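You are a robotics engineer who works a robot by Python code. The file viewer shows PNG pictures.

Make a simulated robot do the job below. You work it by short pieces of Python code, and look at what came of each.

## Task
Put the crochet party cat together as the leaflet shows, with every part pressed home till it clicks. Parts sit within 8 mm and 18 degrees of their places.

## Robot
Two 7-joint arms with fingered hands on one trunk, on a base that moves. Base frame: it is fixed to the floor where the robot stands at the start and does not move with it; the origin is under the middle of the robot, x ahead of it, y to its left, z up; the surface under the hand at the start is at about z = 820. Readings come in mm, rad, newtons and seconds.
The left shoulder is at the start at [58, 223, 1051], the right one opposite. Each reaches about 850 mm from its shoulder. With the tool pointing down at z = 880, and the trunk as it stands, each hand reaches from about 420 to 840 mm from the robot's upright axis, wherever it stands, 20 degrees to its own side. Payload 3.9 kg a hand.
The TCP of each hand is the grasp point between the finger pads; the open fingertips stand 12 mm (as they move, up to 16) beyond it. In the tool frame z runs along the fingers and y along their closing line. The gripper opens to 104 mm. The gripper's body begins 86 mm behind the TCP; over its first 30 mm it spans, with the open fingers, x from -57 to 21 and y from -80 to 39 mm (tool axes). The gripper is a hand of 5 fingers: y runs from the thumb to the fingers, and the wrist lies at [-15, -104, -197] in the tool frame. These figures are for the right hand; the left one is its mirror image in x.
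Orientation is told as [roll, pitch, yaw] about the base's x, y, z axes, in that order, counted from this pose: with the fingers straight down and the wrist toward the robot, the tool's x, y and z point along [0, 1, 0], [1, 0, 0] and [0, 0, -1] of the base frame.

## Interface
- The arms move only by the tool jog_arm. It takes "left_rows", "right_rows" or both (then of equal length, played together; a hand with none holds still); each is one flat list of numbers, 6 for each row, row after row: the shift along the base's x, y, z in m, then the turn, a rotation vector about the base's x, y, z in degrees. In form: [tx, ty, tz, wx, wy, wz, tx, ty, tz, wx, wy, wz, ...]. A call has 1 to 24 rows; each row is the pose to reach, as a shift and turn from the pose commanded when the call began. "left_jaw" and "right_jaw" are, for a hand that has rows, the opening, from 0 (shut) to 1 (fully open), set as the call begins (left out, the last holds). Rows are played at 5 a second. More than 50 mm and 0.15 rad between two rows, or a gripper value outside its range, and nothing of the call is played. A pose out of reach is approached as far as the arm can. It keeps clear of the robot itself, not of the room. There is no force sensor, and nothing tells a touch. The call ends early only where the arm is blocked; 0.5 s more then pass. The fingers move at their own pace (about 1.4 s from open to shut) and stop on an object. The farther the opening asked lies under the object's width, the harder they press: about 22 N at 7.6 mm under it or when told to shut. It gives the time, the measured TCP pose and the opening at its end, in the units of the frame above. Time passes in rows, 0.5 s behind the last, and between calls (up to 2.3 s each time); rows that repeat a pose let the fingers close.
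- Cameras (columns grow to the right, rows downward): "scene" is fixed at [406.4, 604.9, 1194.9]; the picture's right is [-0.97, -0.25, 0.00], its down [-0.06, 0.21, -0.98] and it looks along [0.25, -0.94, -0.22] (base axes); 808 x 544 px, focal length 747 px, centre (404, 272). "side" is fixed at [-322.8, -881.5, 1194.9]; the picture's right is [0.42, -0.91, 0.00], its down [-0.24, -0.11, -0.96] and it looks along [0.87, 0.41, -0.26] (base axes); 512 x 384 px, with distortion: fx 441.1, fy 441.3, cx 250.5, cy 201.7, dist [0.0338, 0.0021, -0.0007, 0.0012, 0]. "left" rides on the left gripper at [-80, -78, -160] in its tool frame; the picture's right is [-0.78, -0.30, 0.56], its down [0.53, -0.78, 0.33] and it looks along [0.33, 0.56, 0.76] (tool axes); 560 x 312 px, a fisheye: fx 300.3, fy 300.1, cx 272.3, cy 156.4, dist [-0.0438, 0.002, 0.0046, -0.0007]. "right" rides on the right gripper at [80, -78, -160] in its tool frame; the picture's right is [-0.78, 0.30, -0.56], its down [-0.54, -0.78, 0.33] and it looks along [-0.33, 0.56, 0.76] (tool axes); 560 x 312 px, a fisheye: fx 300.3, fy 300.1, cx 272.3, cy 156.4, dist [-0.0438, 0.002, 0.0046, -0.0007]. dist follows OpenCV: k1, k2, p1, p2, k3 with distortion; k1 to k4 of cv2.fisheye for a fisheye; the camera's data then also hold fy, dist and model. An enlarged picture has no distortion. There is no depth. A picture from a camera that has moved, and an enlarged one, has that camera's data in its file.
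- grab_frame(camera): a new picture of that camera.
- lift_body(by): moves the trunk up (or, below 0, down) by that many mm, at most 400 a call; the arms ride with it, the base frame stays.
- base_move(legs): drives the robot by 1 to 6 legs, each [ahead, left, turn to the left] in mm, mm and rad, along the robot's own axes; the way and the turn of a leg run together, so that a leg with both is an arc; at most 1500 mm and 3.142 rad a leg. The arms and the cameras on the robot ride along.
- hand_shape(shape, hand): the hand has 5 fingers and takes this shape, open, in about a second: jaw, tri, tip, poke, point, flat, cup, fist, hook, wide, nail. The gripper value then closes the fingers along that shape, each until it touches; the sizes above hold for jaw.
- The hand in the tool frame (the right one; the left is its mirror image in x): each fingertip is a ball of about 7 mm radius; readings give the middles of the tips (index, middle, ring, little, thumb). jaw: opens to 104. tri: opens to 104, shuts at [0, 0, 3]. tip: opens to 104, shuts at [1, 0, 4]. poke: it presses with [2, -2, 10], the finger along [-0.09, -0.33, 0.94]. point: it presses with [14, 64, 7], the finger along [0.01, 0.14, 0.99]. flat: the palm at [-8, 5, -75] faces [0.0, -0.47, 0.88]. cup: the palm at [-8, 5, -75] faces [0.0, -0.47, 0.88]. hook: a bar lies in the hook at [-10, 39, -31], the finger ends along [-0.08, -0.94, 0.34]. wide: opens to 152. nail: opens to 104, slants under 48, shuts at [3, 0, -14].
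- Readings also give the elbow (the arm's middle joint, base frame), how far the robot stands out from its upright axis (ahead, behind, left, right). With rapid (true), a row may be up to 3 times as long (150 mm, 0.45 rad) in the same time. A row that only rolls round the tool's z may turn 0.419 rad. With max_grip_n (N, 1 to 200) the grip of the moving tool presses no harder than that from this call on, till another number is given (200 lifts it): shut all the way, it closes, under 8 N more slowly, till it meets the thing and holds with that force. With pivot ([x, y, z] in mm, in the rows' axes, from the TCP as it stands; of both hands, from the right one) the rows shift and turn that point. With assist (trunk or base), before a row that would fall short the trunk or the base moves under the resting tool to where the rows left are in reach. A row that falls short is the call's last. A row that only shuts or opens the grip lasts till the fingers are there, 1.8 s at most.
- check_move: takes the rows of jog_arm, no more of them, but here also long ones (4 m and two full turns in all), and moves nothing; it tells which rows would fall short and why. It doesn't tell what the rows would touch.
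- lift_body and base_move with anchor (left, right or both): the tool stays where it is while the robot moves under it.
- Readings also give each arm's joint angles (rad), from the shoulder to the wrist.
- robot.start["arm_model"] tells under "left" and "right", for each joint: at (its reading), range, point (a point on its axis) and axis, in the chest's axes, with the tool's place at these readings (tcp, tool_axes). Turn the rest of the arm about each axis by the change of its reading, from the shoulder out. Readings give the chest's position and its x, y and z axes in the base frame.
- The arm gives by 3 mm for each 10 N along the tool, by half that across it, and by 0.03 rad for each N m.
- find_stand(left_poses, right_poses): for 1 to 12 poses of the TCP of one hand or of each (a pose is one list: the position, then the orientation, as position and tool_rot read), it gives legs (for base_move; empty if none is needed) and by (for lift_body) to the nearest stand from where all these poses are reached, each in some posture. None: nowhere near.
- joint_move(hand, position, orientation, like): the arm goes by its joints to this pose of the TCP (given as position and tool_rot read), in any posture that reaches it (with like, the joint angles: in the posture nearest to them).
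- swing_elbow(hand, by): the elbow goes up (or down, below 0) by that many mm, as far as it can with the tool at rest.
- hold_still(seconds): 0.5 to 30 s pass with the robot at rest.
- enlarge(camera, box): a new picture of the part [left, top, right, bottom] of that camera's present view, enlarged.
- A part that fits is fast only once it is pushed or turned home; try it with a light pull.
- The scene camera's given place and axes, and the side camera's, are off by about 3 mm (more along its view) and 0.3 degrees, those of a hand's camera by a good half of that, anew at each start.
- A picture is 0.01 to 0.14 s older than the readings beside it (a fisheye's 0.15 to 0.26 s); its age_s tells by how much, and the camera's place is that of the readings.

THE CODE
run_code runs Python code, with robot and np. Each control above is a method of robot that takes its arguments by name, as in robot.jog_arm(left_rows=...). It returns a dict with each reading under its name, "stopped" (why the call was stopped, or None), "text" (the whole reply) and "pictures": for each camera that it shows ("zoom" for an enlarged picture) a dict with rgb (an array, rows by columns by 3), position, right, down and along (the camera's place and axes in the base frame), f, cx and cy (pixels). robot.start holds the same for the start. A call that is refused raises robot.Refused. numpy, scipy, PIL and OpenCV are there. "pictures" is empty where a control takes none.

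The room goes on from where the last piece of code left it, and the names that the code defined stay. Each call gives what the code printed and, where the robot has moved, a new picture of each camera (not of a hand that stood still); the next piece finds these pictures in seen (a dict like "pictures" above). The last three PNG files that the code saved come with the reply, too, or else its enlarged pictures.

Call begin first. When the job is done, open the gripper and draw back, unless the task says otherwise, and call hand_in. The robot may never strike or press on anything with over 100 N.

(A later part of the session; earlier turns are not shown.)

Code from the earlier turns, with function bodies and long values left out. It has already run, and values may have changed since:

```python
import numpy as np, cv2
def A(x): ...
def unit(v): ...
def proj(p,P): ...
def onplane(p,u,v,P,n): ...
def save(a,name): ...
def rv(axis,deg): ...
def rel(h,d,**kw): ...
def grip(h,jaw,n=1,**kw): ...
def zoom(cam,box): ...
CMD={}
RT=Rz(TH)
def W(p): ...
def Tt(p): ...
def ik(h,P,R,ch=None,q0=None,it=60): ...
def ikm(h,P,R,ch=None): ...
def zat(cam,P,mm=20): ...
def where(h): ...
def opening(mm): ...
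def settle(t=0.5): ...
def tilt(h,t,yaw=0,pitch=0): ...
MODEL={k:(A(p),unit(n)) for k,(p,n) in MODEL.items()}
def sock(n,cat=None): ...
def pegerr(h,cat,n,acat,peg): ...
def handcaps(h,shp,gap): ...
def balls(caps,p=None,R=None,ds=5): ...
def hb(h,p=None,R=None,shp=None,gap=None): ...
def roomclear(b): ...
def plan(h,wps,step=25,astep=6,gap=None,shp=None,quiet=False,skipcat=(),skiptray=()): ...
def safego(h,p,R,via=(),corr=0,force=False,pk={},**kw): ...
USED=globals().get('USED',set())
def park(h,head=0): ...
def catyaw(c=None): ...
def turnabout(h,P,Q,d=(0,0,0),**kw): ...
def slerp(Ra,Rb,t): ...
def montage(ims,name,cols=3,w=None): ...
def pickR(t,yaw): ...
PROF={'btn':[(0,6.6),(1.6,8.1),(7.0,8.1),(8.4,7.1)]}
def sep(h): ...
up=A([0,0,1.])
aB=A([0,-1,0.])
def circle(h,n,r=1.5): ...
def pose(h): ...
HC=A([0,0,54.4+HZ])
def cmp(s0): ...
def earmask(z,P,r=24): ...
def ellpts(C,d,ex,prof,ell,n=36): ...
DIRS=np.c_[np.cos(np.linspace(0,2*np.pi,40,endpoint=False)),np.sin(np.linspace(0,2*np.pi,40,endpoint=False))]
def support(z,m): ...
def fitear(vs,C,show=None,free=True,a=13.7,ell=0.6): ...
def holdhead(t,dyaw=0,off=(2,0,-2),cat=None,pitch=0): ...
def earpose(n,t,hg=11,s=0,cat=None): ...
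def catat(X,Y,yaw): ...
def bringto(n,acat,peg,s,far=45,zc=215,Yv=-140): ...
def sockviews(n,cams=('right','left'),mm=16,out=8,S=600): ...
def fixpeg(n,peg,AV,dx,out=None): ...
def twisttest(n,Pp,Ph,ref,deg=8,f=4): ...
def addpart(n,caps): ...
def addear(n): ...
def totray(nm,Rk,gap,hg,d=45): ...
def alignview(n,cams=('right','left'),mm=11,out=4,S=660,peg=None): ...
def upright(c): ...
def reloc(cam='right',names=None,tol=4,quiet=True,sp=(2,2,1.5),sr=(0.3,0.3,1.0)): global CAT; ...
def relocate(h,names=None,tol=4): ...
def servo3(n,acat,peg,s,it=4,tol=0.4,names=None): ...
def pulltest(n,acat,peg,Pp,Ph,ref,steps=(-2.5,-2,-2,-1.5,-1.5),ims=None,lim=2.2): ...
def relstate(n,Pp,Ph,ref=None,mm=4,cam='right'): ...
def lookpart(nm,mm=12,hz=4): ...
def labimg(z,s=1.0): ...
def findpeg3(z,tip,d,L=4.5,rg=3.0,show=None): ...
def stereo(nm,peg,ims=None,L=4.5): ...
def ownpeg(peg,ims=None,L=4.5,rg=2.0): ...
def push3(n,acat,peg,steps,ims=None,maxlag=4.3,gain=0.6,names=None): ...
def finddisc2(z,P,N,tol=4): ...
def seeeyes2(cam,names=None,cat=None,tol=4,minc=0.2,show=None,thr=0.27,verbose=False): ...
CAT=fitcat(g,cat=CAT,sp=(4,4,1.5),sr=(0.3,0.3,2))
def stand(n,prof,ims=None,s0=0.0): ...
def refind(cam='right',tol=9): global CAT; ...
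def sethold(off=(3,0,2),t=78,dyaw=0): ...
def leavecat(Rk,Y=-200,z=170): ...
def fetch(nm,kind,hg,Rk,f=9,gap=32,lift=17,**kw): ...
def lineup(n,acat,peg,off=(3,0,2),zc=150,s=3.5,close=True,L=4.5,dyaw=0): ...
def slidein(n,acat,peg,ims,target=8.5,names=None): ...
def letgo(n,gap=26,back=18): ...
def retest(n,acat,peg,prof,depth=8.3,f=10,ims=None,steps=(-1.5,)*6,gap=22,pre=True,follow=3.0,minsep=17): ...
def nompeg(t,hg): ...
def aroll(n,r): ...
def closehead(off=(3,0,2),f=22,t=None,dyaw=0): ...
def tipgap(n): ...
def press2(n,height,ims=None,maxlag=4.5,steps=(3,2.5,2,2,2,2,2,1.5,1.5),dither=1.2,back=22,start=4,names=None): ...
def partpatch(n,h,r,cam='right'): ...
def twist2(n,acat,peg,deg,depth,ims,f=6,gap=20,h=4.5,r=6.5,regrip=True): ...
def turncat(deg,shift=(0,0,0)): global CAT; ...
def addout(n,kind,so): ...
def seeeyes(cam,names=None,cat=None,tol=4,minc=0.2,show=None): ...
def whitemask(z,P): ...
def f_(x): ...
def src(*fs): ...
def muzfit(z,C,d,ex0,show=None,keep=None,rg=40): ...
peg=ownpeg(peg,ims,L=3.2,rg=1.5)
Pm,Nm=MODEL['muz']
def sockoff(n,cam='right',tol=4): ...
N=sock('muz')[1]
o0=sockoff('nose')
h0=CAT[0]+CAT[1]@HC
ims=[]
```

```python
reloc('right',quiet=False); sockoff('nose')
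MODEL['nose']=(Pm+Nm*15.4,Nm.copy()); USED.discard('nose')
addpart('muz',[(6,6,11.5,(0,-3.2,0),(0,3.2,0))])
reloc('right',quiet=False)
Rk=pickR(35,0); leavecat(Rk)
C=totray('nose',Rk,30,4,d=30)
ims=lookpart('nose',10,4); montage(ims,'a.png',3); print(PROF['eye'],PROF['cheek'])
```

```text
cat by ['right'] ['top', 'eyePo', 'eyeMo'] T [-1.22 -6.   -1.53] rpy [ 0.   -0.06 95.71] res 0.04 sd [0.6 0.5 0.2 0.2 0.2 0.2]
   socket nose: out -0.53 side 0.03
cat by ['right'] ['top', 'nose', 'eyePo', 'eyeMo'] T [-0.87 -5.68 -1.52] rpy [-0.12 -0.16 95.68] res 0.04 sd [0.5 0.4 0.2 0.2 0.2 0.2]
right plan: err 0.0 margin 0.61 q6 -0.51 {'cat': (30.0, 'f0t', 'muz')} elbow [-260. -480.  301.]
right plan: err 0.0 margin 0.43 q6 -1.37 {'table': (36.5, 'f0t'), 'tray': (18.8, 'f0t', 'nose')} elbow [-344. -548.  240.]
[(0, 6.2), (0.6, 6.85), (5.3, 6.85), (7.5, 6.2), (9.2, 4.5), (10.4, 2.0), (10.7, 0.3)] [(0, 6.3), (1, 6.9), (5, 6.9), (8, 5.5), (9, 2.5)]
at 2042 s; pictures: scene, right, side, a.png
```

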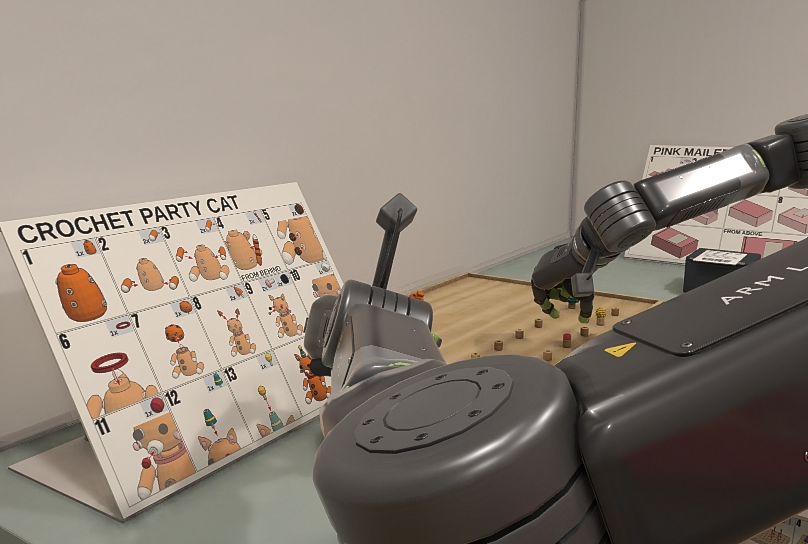

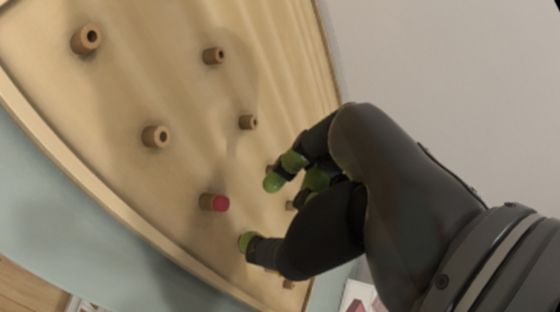

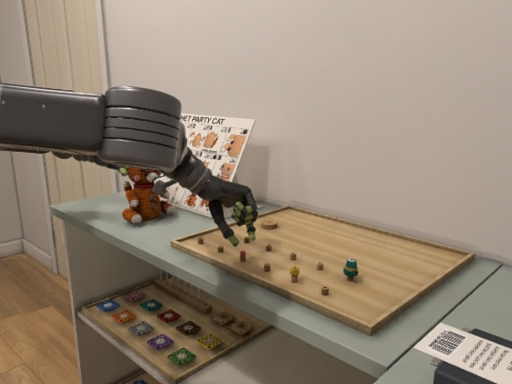

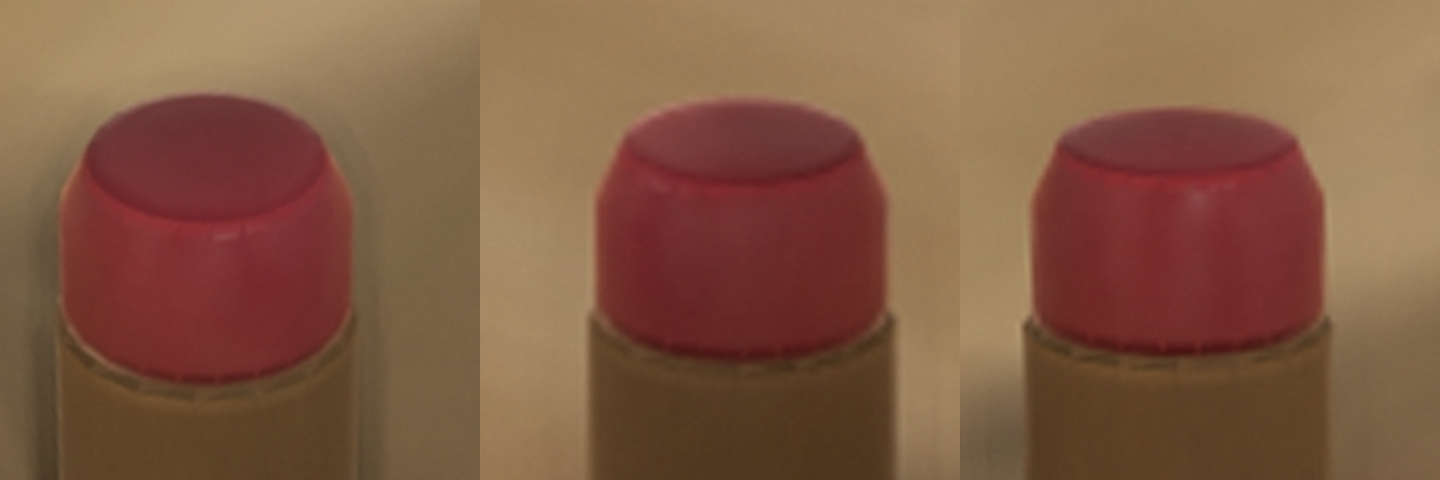

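```python
PROF['nose']=[(0,5.7),(0.5,6.1),(5.2,6.1),(7.6,5.0),(8.3,2)]
peg0,peg=fetch('nose','nose',4.2,Rk,f=9,gap=30,lift=17)
print(peg0,peg); where('right')
```

```text
right plan: err 0.0 margin 0.45 q6 -1.49 {'table': (38.7, 'f0t'), 'tray': (20.4, 'f0t', 'nose')} elbow [-344. -548.  245.]
right plan: err 0.0 margin 0.54 q6 -1.46 {'table': (9.6, 'f0t')} elbow [-339. -547.  241.]
  part moved [1.3 0.5 0.1] grown -0.12
  part moved [ 1.5  0.9 -0.3] grown -0.09
  off in tool [-0.5 -0.6  2.1]
  part moved [-0.   0.  -0.1] grown -0.09
  off in tool [-0.5  0.5  0.4]
  part moved [-0.8 -0.5  0.2] grown 0.06
sep 22.299999999999997 22.9
slip mm [-0.87  0.92]
right holder shift [0.4 0.1 0.1] grown 0.00 peg score 10.5
side holder shift [ 0.6 -0.3  0.6] grown 0.01 peg score 8.4
peg tip in tool [ 7.38 -2.71 14.12] was [ 6.69 -0.94 15.06] miss [0.01 0.01]
(array([ 6.69, -0.94, 15.06]), array([0.58, 0.  , 0.82]), array([-0.,  1.,  0.])) (array([ 7.38, -2.71, 14.12]), array([ 0.58, -0.  ,  0.82]), array([-0.,  1.,  0.]))
right T [ -31.8 -427.6   44.8] gap 3.4 cmd err [ 0.1 -1.4 -0.5] 0.2 elbow [-322. -548.  310.] q [1.513, 0.946, -1.805, 1.852, 0.538, -1.401, 0.944]
at 2053 s; pictures: scene, right, side, a.png
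```

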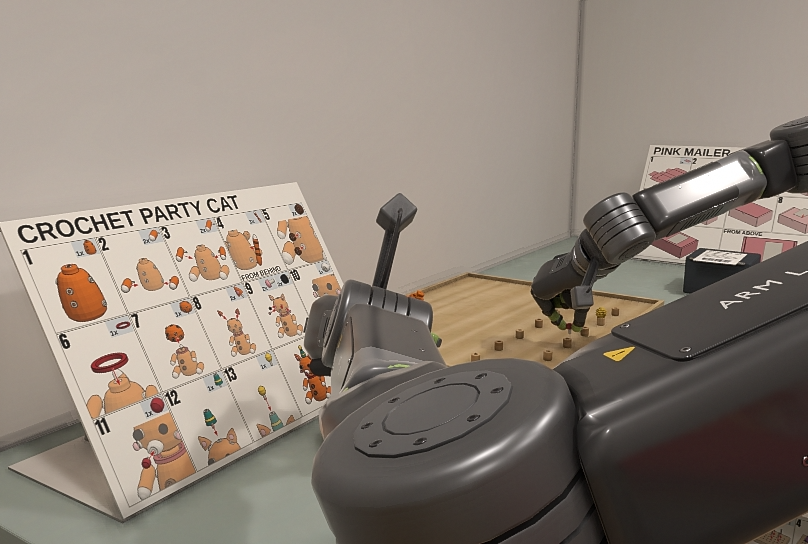

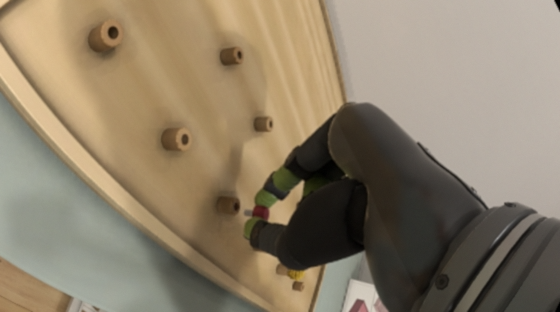

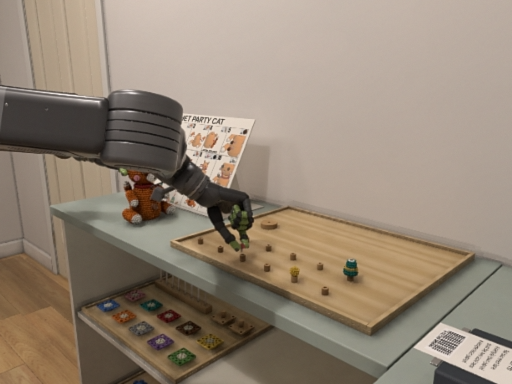

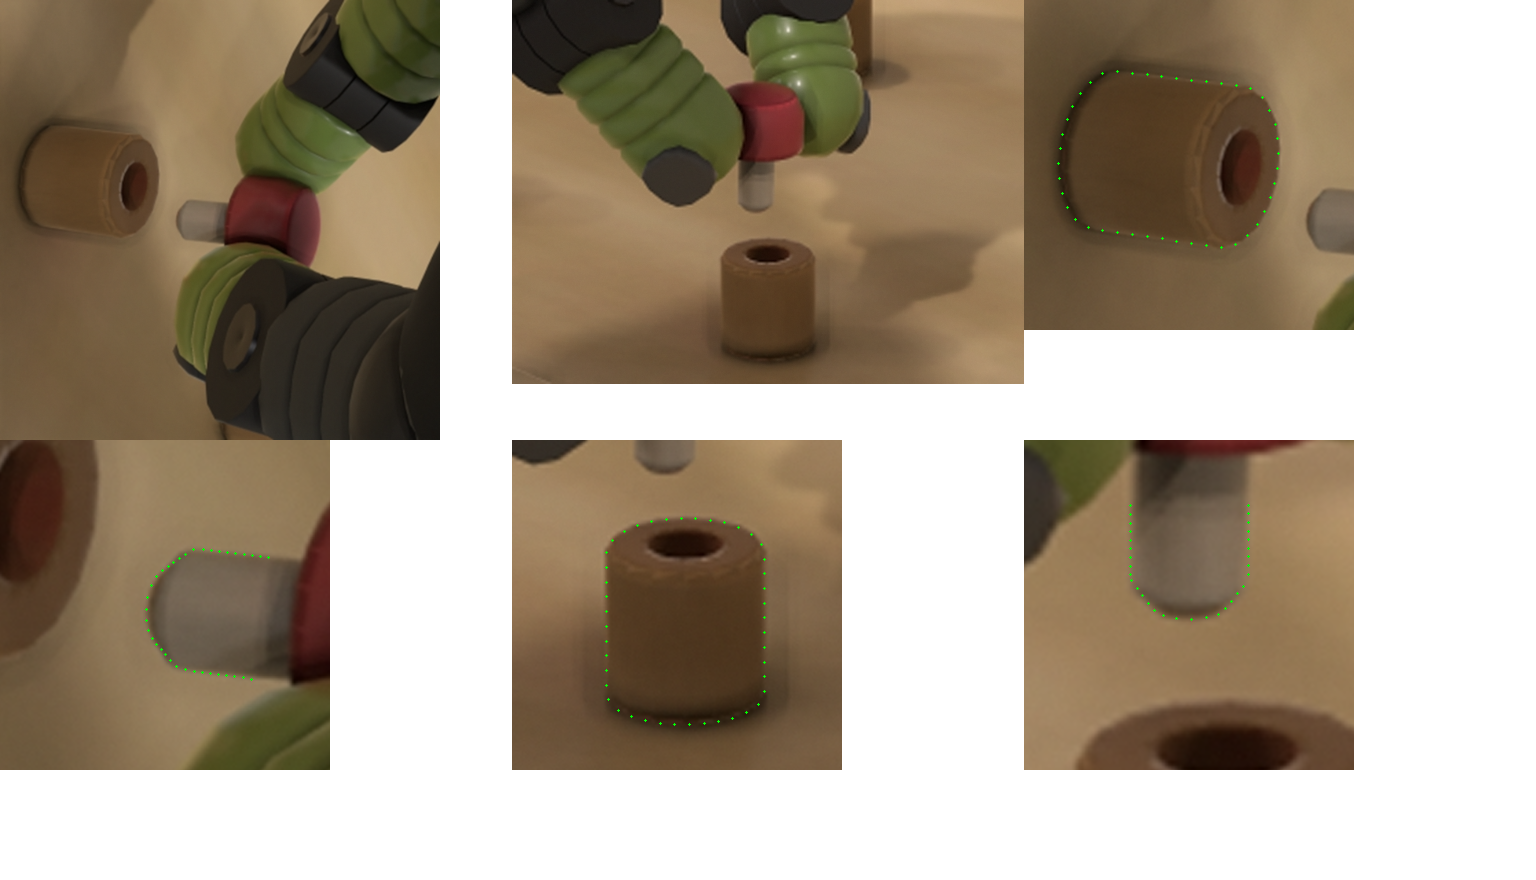

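```python
pegNose=peg
peg,AV=lineup('nose',aB,peg,off=(4,0,1),zc=170,s=3.5,dyaw=0)
```

```text
right plan: err 0.0 margin 0.42 q6 -0.70 {'cat': (19.0, 'tht', 'muz')} elbow [-326. -437.  121.]
right T [  9.6 -83.9 116.5] gap 4.0 cmd err [0.1 1.3 0.7] 0.4 elbow [-291. -492.  219.] q [1.164, 0.705, -1.349, 1.564, 1.66, -0.286, 0.822]
left off [ 2.   0.3 -1.3]
gap 81.2
cat by ['right'] ['top', 'nose', 'eyePo', 'eyeMo'] T [ 0.34 -5.3  -0.2 ] rpy [ 0.43  0.18 95.39] res 0.10 sd [0.5 0.4 0.2 0.2 0.2 0.2]
4
own view: tip moved [0.21 0.17 0.02] score 12.2
  tip: out 14.47, across -1.49 -0.92; tilt 1.0 roll 0.4
  tip: out 3.73, across -0.68 -0.39; tilt 0.5 roll 0.7
  tip: out 3.95, across -0.75 -0.31; tilt 0.7 roll 0.7
  tip: out 3.09, across 1.24 0.29; tilt 0.5 roll 0.4
  tip: out 3.39, across 0.04 0.06; tilt 0.4 roll 0.3
right right in cat [ 0.07  0.9  -0.43] view off-axis 60 px/mm 30.0
at 2068 s; pictures: scene, right, left, side, a.png
```

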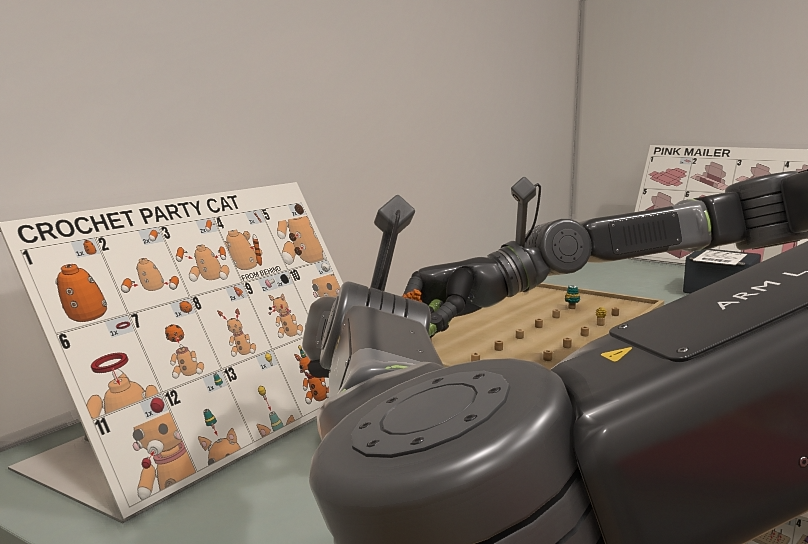

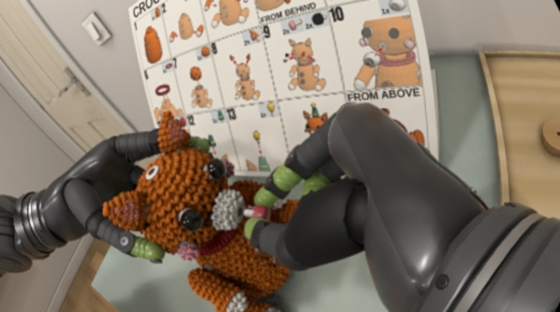

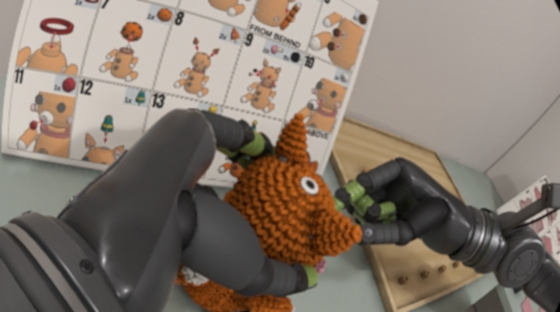

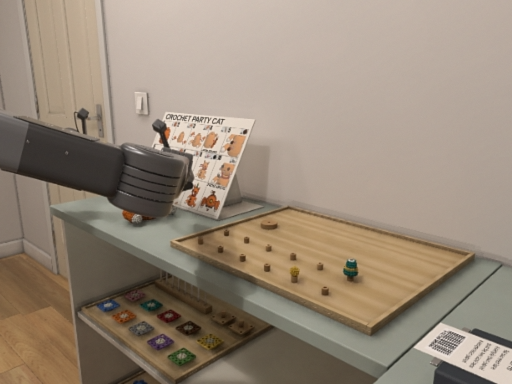

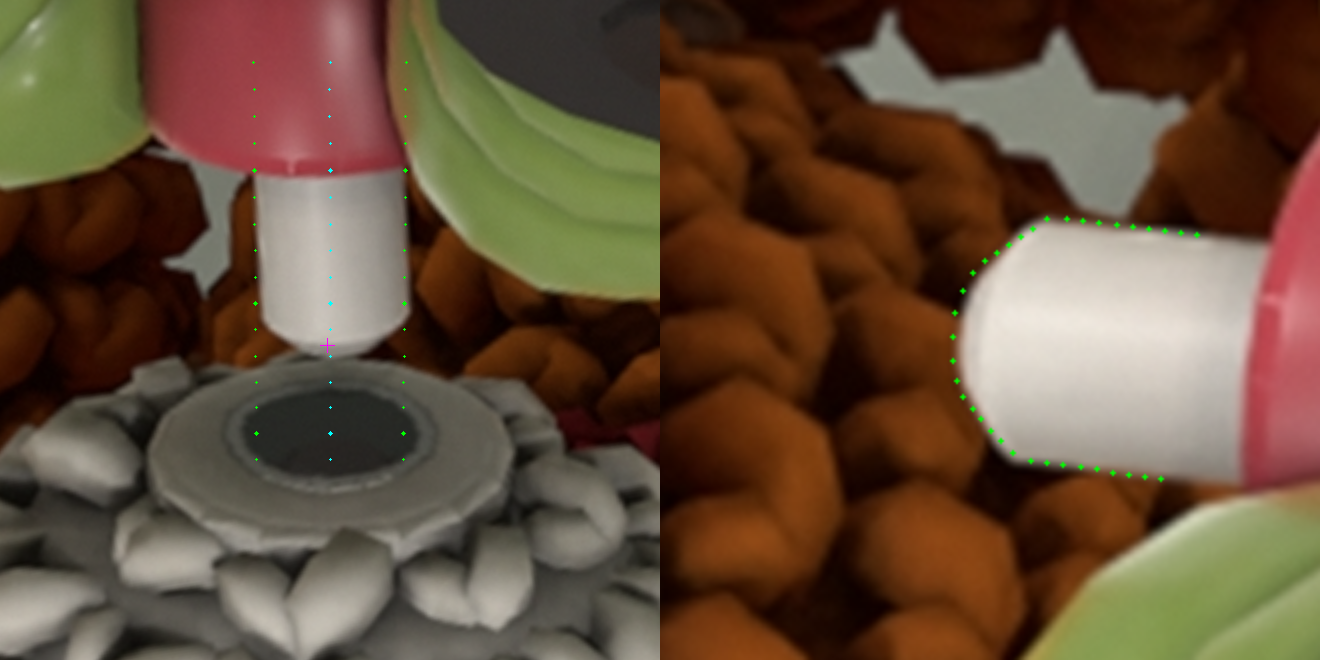

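```python
ims=[]; ok=slidein('nose',aB,peg,ims); print(ok)
stand('nose',PROF['nose'],ims)
montage(ims,'a.png',4)
```

```text
step 2.5 lag -1.2 sep 21.7 eyes 3 cat [ 0.3 -3.8 -0.5] 95.6  tip: out 2.18, across -0.25 0.24; tilt 0.6 roll 0.2
step 2.5 lag 0.1 sep 21.7 eyes 3 cat [-0.3 -4.5 -0.9] 95.4  tip: out 0.52, across 0.42 0.60; tilt 0.4 roll 0.1
step 2.5 lag 1.2 sep 21.1 eyes 3 cat [ 2.1 -4.7 -0.2] 95.7  tip: out -0.54, across 0.28 1.31; tilt 0.5 roll 0.0
step 2.5 lag 1.1 sep 21.1 eyes 3 cat [ 0.8 -3.  -0.5] 95.5  tip: out -1.69, across 0.33 1.09; tilt 0.5 roll -0.2
step 2.5 lag 2.6 sep 21.1 eyes 3 cat [-0.  -2.4 -0.3] 95.6  tip: out -2.28, across -0.20 0.87; tilt 0.8 roll 0.0
step 2.5 lag 3.7 sep 21.1 eyes 3 cat [ 3.  -0.7 -0.4] 95.5  tip: out -1.99, across -0.34 0.45; tilt 0.8 roll -0.3
step 2.5 lag 5.6 sep 20.5 eyes 3 cat [ 2.5  0.6 -0.6] 95.8  tip: out -1.93, across -0.44 0.53; tilt 1.1 roll -0.2
step 2.5 lag 4.5 sep 10.9 eyes 3 cat [ 1.9  1.5 -0.2] 95.8  tip: out -4.34, across 0.21 -1.49; tilt 1.2 roll -0.4
False
   stand-off -1.18 side 0.46
at 2078 s; pictures: scene, right, left, side, a.png
```

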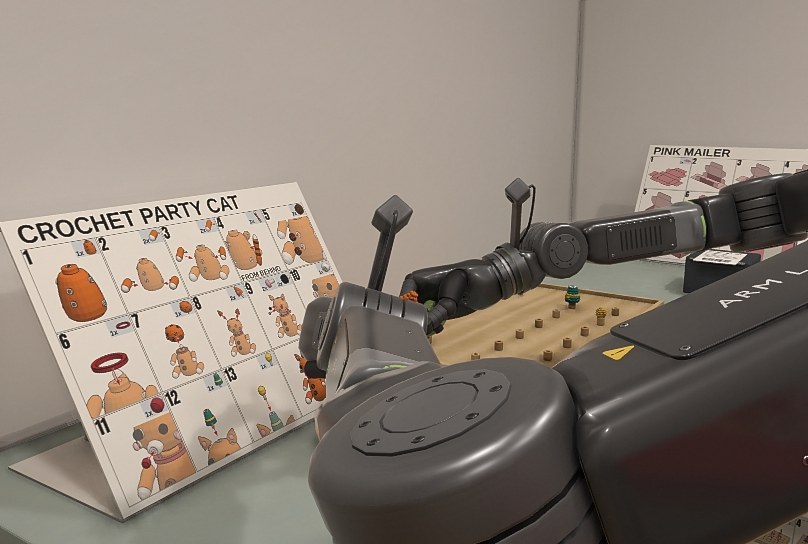

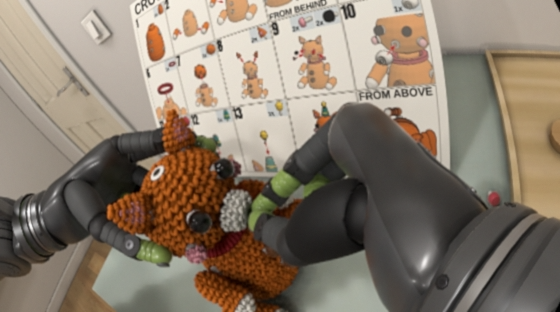

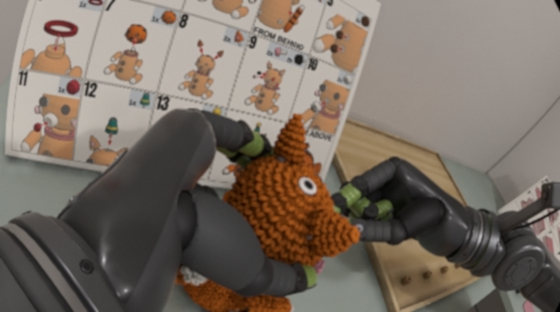

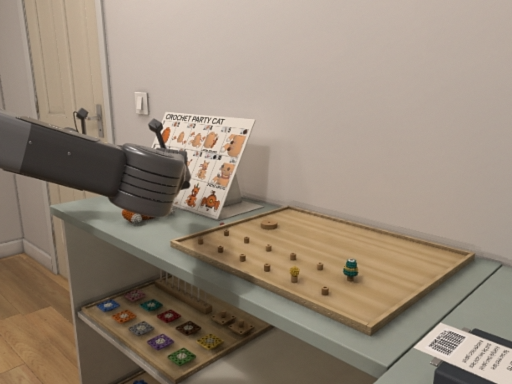

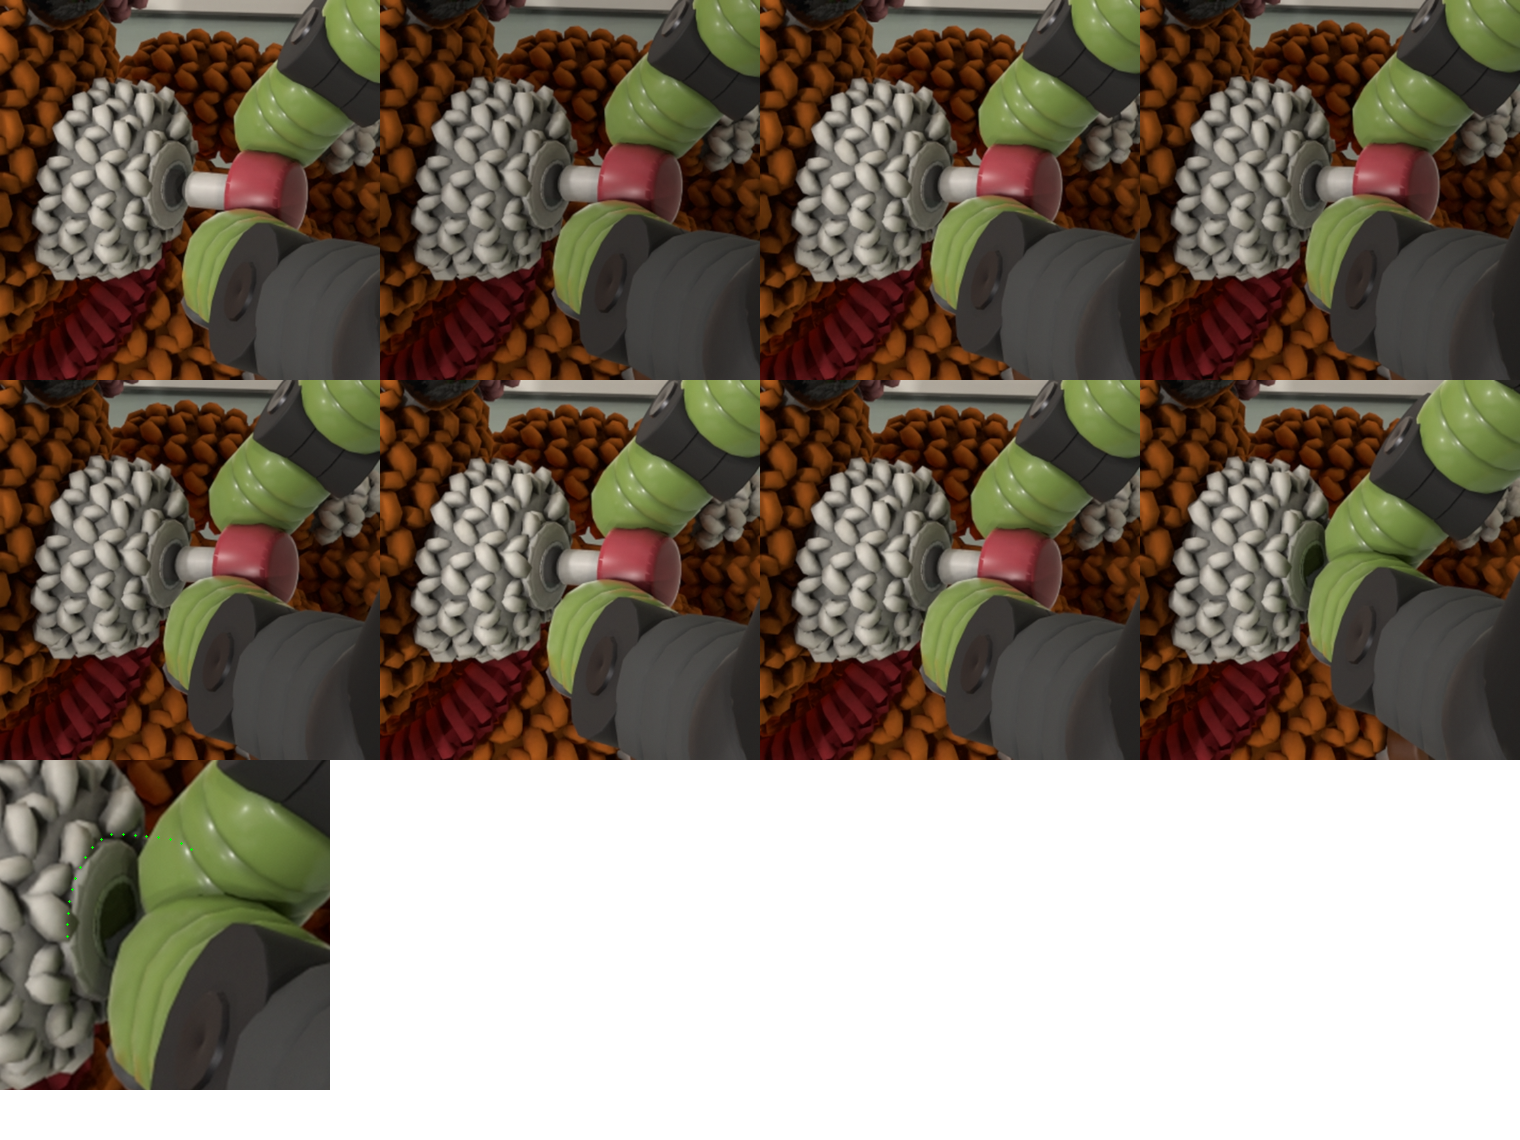

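```python
N=sock('nose')[1]
rel('right',N*8,step=3); rel('right',N*17,step=6); settle()
grip('left',0,n=1,max_grip_n=6); grip('left',opening(96),n=3); settle(1.0)
USED.discard('nose'); print(refind()); reloc('right',quiet=False)
zs=robot.grab_frame(camera='side')['pictures']['side']
a=zoom('side',[195,205,250,245]); save(a['rgb'],'a.png')
zr=robot.grab_frame(camera='right')['pictures']['right']; save(zr['rgb'],'b.png')
```

```text
top 0.76; nose 0.73; cat by ['right'] ['top', 'nose'] T [-0.51 -3.1  -1.08] rpy [-0.   -0.01 95.8 ] res 0.01 sd [0.3 0.3 0.2 0.1 0.1 0.2]
2
cat by ['right'] ['top', 'nose', 'eyePo', 'eyeMo'] T [-0.61 -3.29 -1.1 ] rpy [ 0.01  0.05 95.76] res 0.07 sd [0.5 0.4 0.2 0.2 0.2 0.2]
at 2085 s; pictures: scene, right, left, side, a.png, b.png
```

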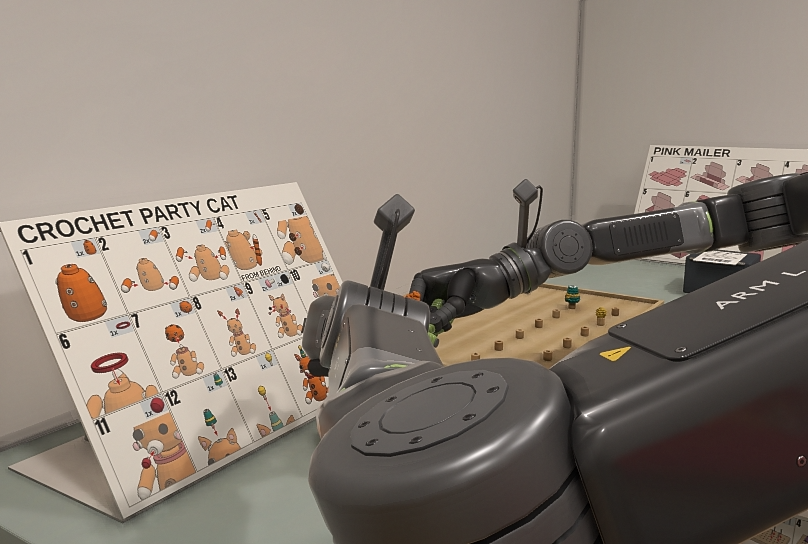

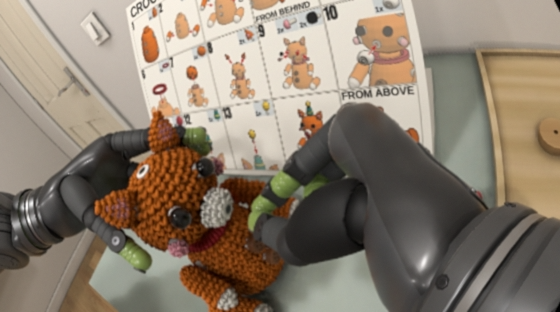

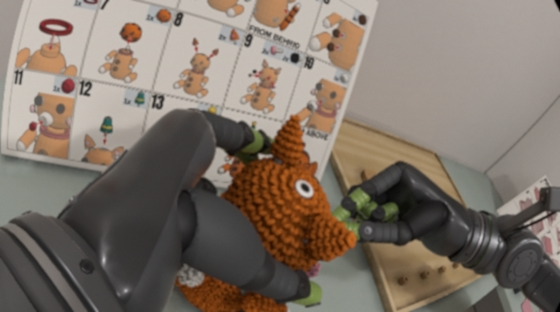

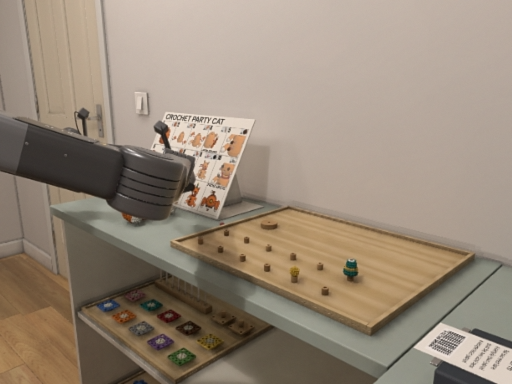

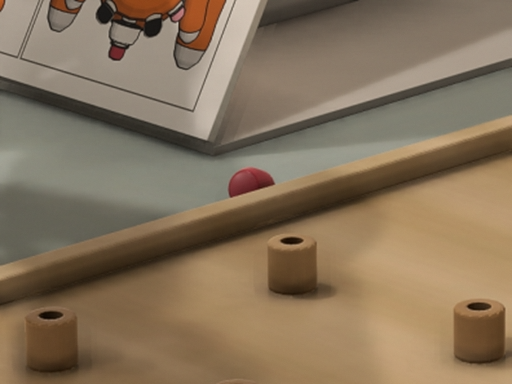

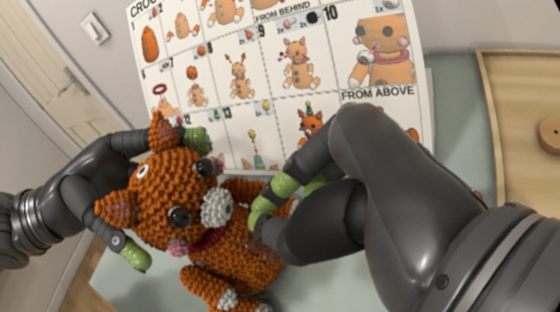

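```python
PN=onplane(a,251,186,W([0,0,6]),up); print(Tt(PN))
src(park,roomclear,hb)
Rl=pickR(0,0)
pc,Rc=pose('right')
safego('right',W([Tt(PN)[0]-25,Tt(PN)[1]-50,110]),Rl,via=[(pc-Rc[:,2]*30,Rc),(W([30,-210,160]),slerp(Rc,Rl,0.6))],step=28,astep=8); where('right')
z=zat('right',PN,40); save(z['rgb'],'a.png')
```

```text
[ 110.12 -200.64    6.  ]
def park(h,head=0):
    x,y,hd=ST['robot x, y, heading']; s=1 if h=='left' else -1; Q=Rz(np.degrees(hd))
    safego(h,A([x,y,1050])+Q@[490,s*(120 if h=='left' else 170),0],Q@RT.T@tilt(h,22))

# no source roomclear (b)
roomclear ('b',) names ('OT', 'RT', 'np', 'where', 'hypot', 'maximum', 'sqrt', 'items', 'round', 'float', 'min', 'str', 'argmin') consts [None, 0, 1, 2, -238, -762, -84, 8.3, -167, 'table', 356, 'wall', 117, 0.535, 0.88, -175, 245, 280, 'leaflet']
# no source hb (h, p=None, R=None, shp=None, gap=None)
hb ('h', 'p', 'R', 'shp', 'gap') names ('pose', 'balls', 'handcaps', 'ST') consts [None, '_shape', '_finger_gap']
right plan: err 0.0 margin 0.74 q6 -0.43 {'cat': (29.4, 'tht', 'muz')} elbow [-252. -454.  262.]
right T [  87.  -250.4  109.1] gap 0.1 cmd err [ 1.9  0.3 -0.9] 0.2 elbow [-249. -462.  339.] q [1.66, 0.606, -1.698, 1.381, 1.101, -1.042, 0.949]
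at 2088 s; pictures: scene, right, side, a.png
```

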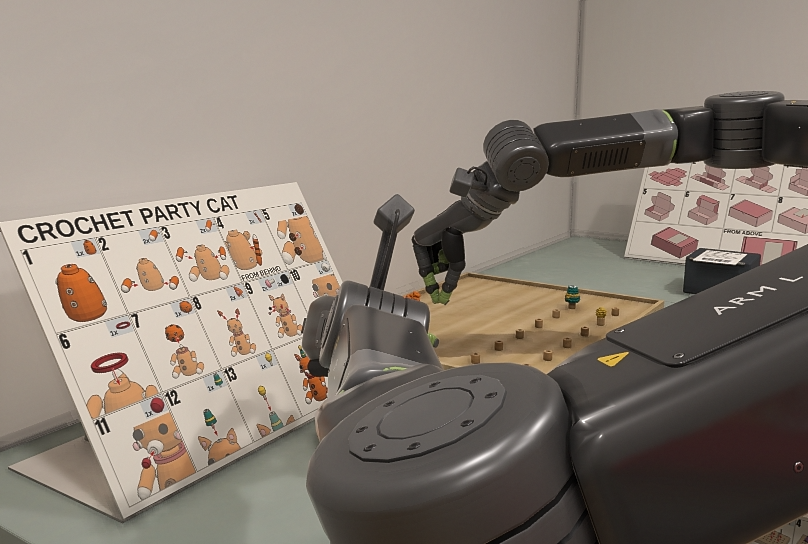

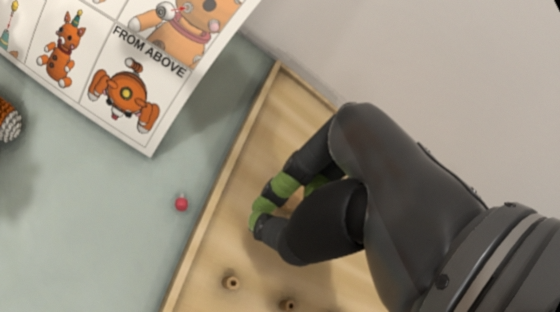

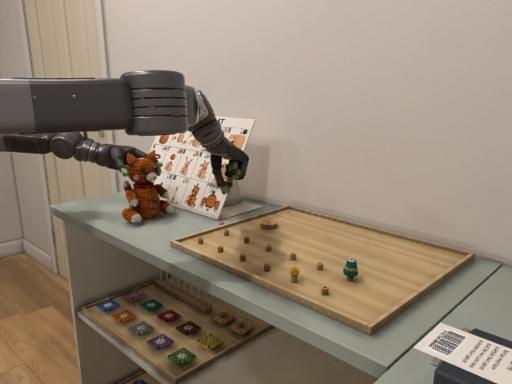

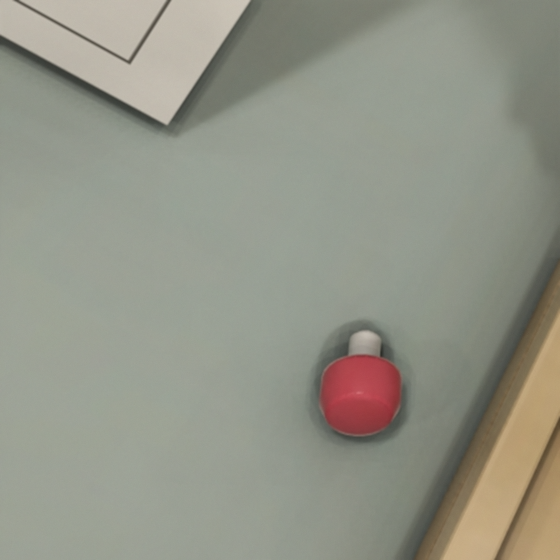

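```python
from scipy.optimize import least_squares
def redmask(z):
    a=z['rgb'].astype(float); m=((a[...,0]>1.55*a[...,1])&(a[...,0]>1.3*a[...,2])&(a[...,2]>0.85*a[...,1])&(a[...,0]>50)).astype(np.uint8)
    m=cv2.morphologyEx(m,cv2.MORPH_OPEN,np.ones((3,3),np.uint8)); n,lab,st,_=cv2.connectedComponentsWithStats(m)
    return (lab==1+st[1:,4].argmax()).astype(np.uint8)
m=redmask(z); v,u=np.nonzero(m); PN=onplane(z,u.mean(),v.mean(),W([0,0,6.1]),up); print(Tt(PN))
zr=zat('right',PN,16); zs=zat('side',PN,16)
save(zr['rgb'],'a.png'); save(zs['rgb'],'b.png'); print(RT.T@unit(A(zr['position'])-PN))
```

```text
[  96.55 -218.13    6.1 ]
[-0.31  0.17  0.93]
at 2088 s; pictures: a.png, b.png
```

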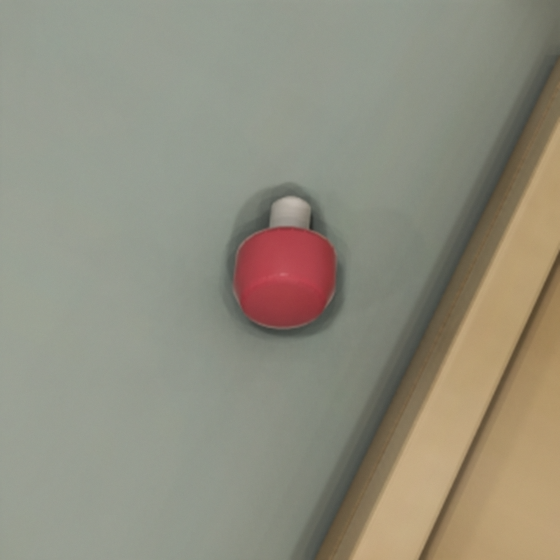

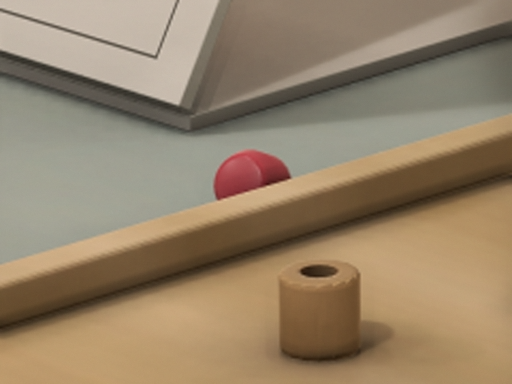

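```python
def pegmask(z,P):
    a=z['rgb'].astype(float); m=((a[...,0]>=a[...,1]-1)&(a[...,0]<1.25*a[...,1])&(a[...,1]>95)).astype(np.uint8)
    m=cv2.morphologyEx(m,cv2.MORPH_OPEN,np.ones((5,5),np.uint8)); n,lab,st,cen=cv2.connectedComponentsWithStats(m)
    u=proj(z,P); k=1+np.argmin(np.linalg.norm(cen[1:]-u,axis=1)+(st[1:,4]<60)*1e3); return (lab==k).astype(np.uint8)
PEGP=[(0,2.48),(-7.2,2.48),(-8.4,1.58)]
def nosepose(x):
    az,ti=np.radians(x[2]),np.radians(x[3]); d=RT@A([np.cos(az)*np.cos(ti),np.sin(az)*np.cos(ti),-np.sin(ti)])   # peg direction
    low=min(h*np.sin(ti)-r*np.cos(ti) for h,r in PROF['nose'])
    return W([x[0],x[1],-low+ZT]),d
ZT=0.0
def fitnose(z,x0,show=None):
    mr=redmask(z); C,d=nosepose(x0); mp=pegmask(z,C+d*6); Sr=support(z,mr); Sp=support(z,mp)
    dirp=unit(proj(z,C+d*6)-proj(z,C)); kp=DIRS@dirp>0.05
    def res(x):
        C,d=nosepose(x); e=unit(np.cross(d,up))
        a=(proj(z,ellpts(C,-d,e,PROF['nose'],1,72))@DIRS.T).max(0)-Sr+x[4]
        b=((proj(z,ellpts(C,-d,e,PEGP,1,72))@DIRS.T).max(0)-Sp+x[4])[kp]
        return np.r_[a,b]
    r=least_squares(res,np.r_[x0,0],loss='soft_l1',diff_step=1e-3); print('fit',r.x.round(1),'rms px %.1f'%np.sqrt(np.mean(r.fun**2)))
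    C,d=nosepose(r.x)
    if show is not None:
        im=z['rgb'].copy(); e=unit(np.cross(d,up))
        for pr in (PROF['nose'],PEGP): cv2.polylines(im,[cv2.convexHull(proj(z,ellpts(C,-d,e,pr,1,72)).round().astype(np.int32))],True,(0,255,0),1)
        cv2.polylines(im,[proj(z,ellpts(C,-d,e,[(7.6,5.0)],1,72)).round().astype(np.int32)],True,(255,255,0),1)
        show.append(im)
    return r.x[:4]
ims=[]; xN=fitnose(zr,A([99,-217,25,24.]),ims); CN,dN=nosepose(xN); print(Tt(CN),RT.T@dN)
im=zs['rgb'].copy(); e=unit(np.cross(dN,up))
cv2.polylines(im,[cv2.convexHull(proj(zs,ellpts(CN,-dN,e,PROF['nose'],1,72)).round().astype(np.int32))],True,(0,255,0),1); ims.append(im)
montage(ims,'a.png',2)
print(robot.start['text'][:10])
```

```text
fit [  99.4 -217.1   16.6   22.1   -0.6] rms px 0.8
[  99.38 -217.14    5.46] [ 0.89  0.26 -0.38]
clock: 0.0
at 2088 s; pictures: a.png
```

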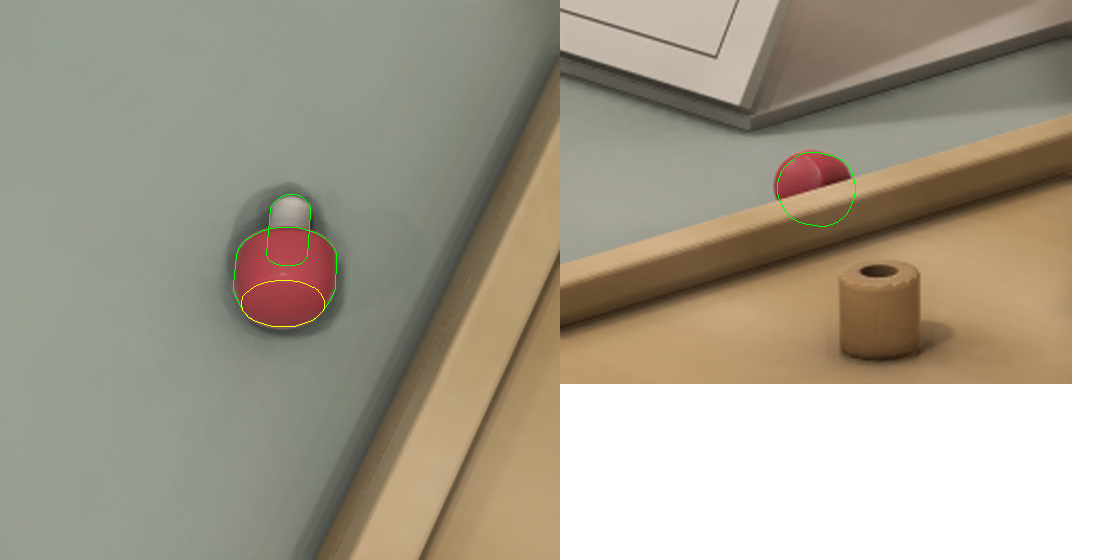

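```python
zr2=zat('right',W([96,-238,6]),22); im=zr2['rgb'].copy()
for (Y,Z,c) in [(-238,0,(255,0,0)),(-238,14,(0,255,0)),(-246,14,(0,0,255))]:
    for X in np.arange(70,125,4): cv2.circle(im,tuple(proj(zr2,W([X,Y,Z])).round().astype(int).tolist()),1,c,-1)
zs2=zat('side',W([96,-238,6]),22); im2=zs2['rgb'].copy()
for (Y,Z,c) in [(-246,8.3,(255,0,0)),(-238,14,(0,255,0)),(-246,14,(0,0,255))]:
    for X in np.arange(60,135,4): cv2.circle(im2,tuple(proj(zs2,W([X,Y,Z])).round().astype(int).tolist()),1,c,-1)
montage([im,im2],'a.png',2)
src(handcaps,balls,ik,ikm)
for c in handcaps('right','tip',14): print([np.round(x,1).tolist() if not isinstance(x,str) else x for x in c])
```

```text
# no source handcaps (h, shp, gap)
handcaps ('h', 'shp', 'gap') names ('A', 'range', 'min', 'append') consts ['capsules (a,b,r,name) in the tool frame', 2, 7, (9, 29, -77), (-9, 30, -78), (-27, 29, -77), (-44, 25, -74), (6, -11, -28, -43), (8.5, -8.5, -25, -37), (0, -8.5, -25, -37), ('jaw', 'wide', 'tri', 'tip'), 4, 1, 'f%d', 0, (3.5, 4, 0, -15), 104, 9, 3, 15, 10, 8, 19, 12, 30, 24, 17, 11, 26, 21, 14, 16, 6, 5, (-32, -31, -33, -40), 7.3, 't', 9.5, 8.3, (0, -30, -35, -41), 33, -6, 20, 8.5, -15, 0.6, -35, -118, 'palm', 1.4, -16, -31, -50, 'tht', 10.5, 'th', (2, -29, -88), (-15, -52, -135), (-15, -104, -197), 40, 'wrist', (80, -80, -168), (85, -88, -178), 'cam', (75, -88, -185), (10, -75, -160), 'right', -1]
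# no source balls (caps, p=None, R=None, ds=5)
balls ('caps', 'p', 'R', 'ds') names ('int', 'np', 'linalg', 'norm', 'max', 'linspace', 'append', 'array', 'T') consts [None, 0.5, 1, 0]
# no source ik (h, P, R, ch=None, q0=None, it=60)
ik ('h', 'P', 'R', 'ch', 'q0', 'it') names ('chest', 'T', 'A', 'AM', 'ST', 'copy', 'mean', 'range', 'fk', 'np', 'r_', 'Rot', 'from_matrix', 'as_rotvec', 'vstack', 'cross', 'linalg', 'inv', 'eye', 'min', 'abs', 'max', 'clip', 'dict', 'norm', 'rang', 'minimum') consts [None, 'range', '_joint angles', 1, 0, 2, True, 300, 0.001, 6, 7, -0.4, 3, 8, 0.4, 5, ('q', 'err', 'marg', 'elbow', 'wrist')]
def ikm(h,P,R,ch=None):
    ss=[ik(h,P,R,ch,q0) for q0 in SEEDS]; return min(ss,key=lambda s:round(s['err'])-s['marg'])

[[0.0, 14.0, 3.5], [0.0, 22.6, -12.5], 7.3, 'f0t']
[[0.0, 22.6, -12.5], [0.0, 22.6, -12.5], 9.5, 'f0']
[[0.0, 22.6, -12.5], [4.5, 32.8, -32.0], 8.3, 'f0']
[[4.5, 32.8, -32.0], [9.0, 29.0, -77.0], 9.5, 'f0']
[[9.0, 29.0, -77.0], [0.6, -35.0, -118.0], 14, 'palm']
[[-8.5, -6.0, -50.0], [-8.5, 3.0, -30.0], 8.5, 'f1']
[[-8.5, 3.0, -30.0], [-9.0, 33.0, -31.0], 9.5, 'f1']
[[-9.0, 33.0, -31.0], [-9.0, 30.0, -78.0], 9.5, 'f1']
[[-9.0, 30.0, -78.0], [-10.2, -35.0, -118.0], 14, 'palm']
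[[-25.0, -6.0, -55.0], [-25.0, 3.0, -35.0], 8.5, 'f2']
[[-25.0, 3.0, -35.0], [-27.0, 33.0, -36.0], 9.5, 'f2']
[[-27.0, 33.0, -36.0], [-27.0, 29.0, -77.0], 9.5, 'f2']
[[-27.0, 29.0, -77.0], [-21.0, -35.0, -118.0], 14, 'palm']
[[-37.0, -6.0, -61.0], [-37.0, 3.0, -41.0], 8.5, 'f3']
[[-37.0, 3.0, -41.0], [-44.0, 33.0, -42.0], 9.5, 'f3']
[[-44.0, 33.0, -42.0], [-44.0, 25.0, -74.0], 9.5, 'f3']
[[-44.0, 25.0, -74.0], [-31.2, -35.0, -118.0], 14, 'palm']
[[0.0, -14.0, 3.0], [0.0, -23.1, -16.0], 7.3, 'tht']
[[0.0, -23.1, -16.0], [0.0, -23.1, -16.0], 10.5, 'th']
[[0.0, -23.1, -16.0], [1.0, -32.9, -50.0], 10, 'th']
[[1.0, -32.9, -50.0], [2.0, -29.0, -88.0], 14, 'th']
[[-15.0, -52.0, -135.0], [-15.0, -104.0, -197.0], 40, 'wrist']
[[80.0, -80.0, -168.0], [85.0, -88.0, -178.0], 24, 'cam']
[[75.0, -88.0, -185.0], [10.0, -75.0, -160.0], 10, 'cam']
at 2088 s; pictures: a.png
```

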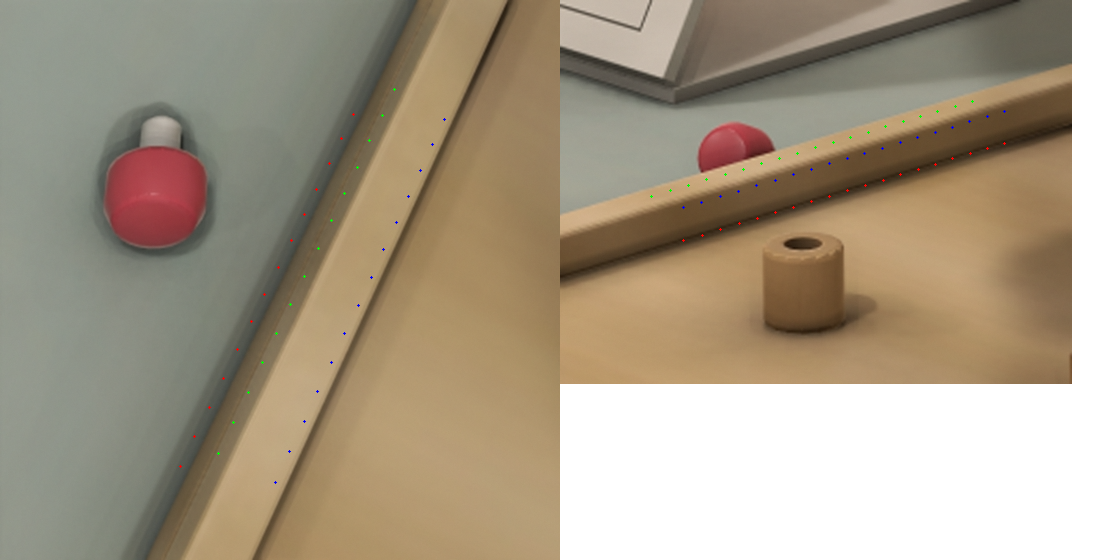

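```python
def rimclear(p,R,gap):
    b=hb('right',p,R,'tip',gap); 
    X=np.array([Tt(x) for x in b[0]]); r=A(b[1])
    dy=np.maximum(np.maximum(X[:,1]+239.3,-247.3-X[:,1]),0); dz=np.maximum(X[:,2]-16,0)
    return (np.hypot(dy,dz)-r).min()
b=hb('right'); print(type(b),len(b),[np.shape(x) for x in b])
G=W([90,-205,7.3])
for t in (0,15,30):
    row=[]
    for y in (-40,-55,-70,-85,-100,-115):
        R=tilt('right',t,y); o=ik('right',G-R[:,2]*3.5,R); row.append('%d: %.2f/%.0f'%(y,o['marg'],o['err']))
    print(t,row)
for t in (15,30):
  for y in (-55,-75,-90):
    R=tilt('right',t,y); print(t,y,end=' '); plan('right',[(G+[0,0,60]-R[:,2]*3.5,R),(G-R[:,2]*3.5,R)],gap=20)
```

```text
<class 'tuple'> 3 [(192, 3), (192,), (192,)]
0 ['-40: 0.46/0', '-55: 0.36/0', '-70: 0.31/0', '-85: 0.21/8', '-100: 0.12/49', '-115: 0.04/75']
15 ['-40: 0.58/0', '-55: 0.42/0', '-70: 0.30/0', '-85: 0.23/0', '-100: 0.24/0', '-115: 0.03/26']
30 ['-40: 0.72/0', '-55: 0.54/0', '-70: 0.37/0', '-85: 0.25/0', '-100: 0.15/0', '-115: 0.11/0']
15 -55 Traceback (most recent call last):
  File "code353", line 15, in <module>
    R=tilt('right',t,y); print(t,y,end=' '); plan('right',[(G+[0,0,60]-R[:,2]*3.5,R),(G-R[:,2]*3.5,R)],gap=20)
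                                             ~~~~^^^^^^^^^^^^^^^^^^^^^^^^^^^^^^^^^^^^^^^^^^^^^^^^^^^^^^^^^^^^^
  File "code234", line 11, in pose
    if not np.array_equal(G['R0'],KEEP['R0']): guard()
                          ~^^^^^^
IndexError: only integers, slices (`:`), ellipsis (`...`), numpy.newaxis (`None`) and integer or boolean arrays are valid indices
at 2088 s; pictures: none, as the robot has not moved
```

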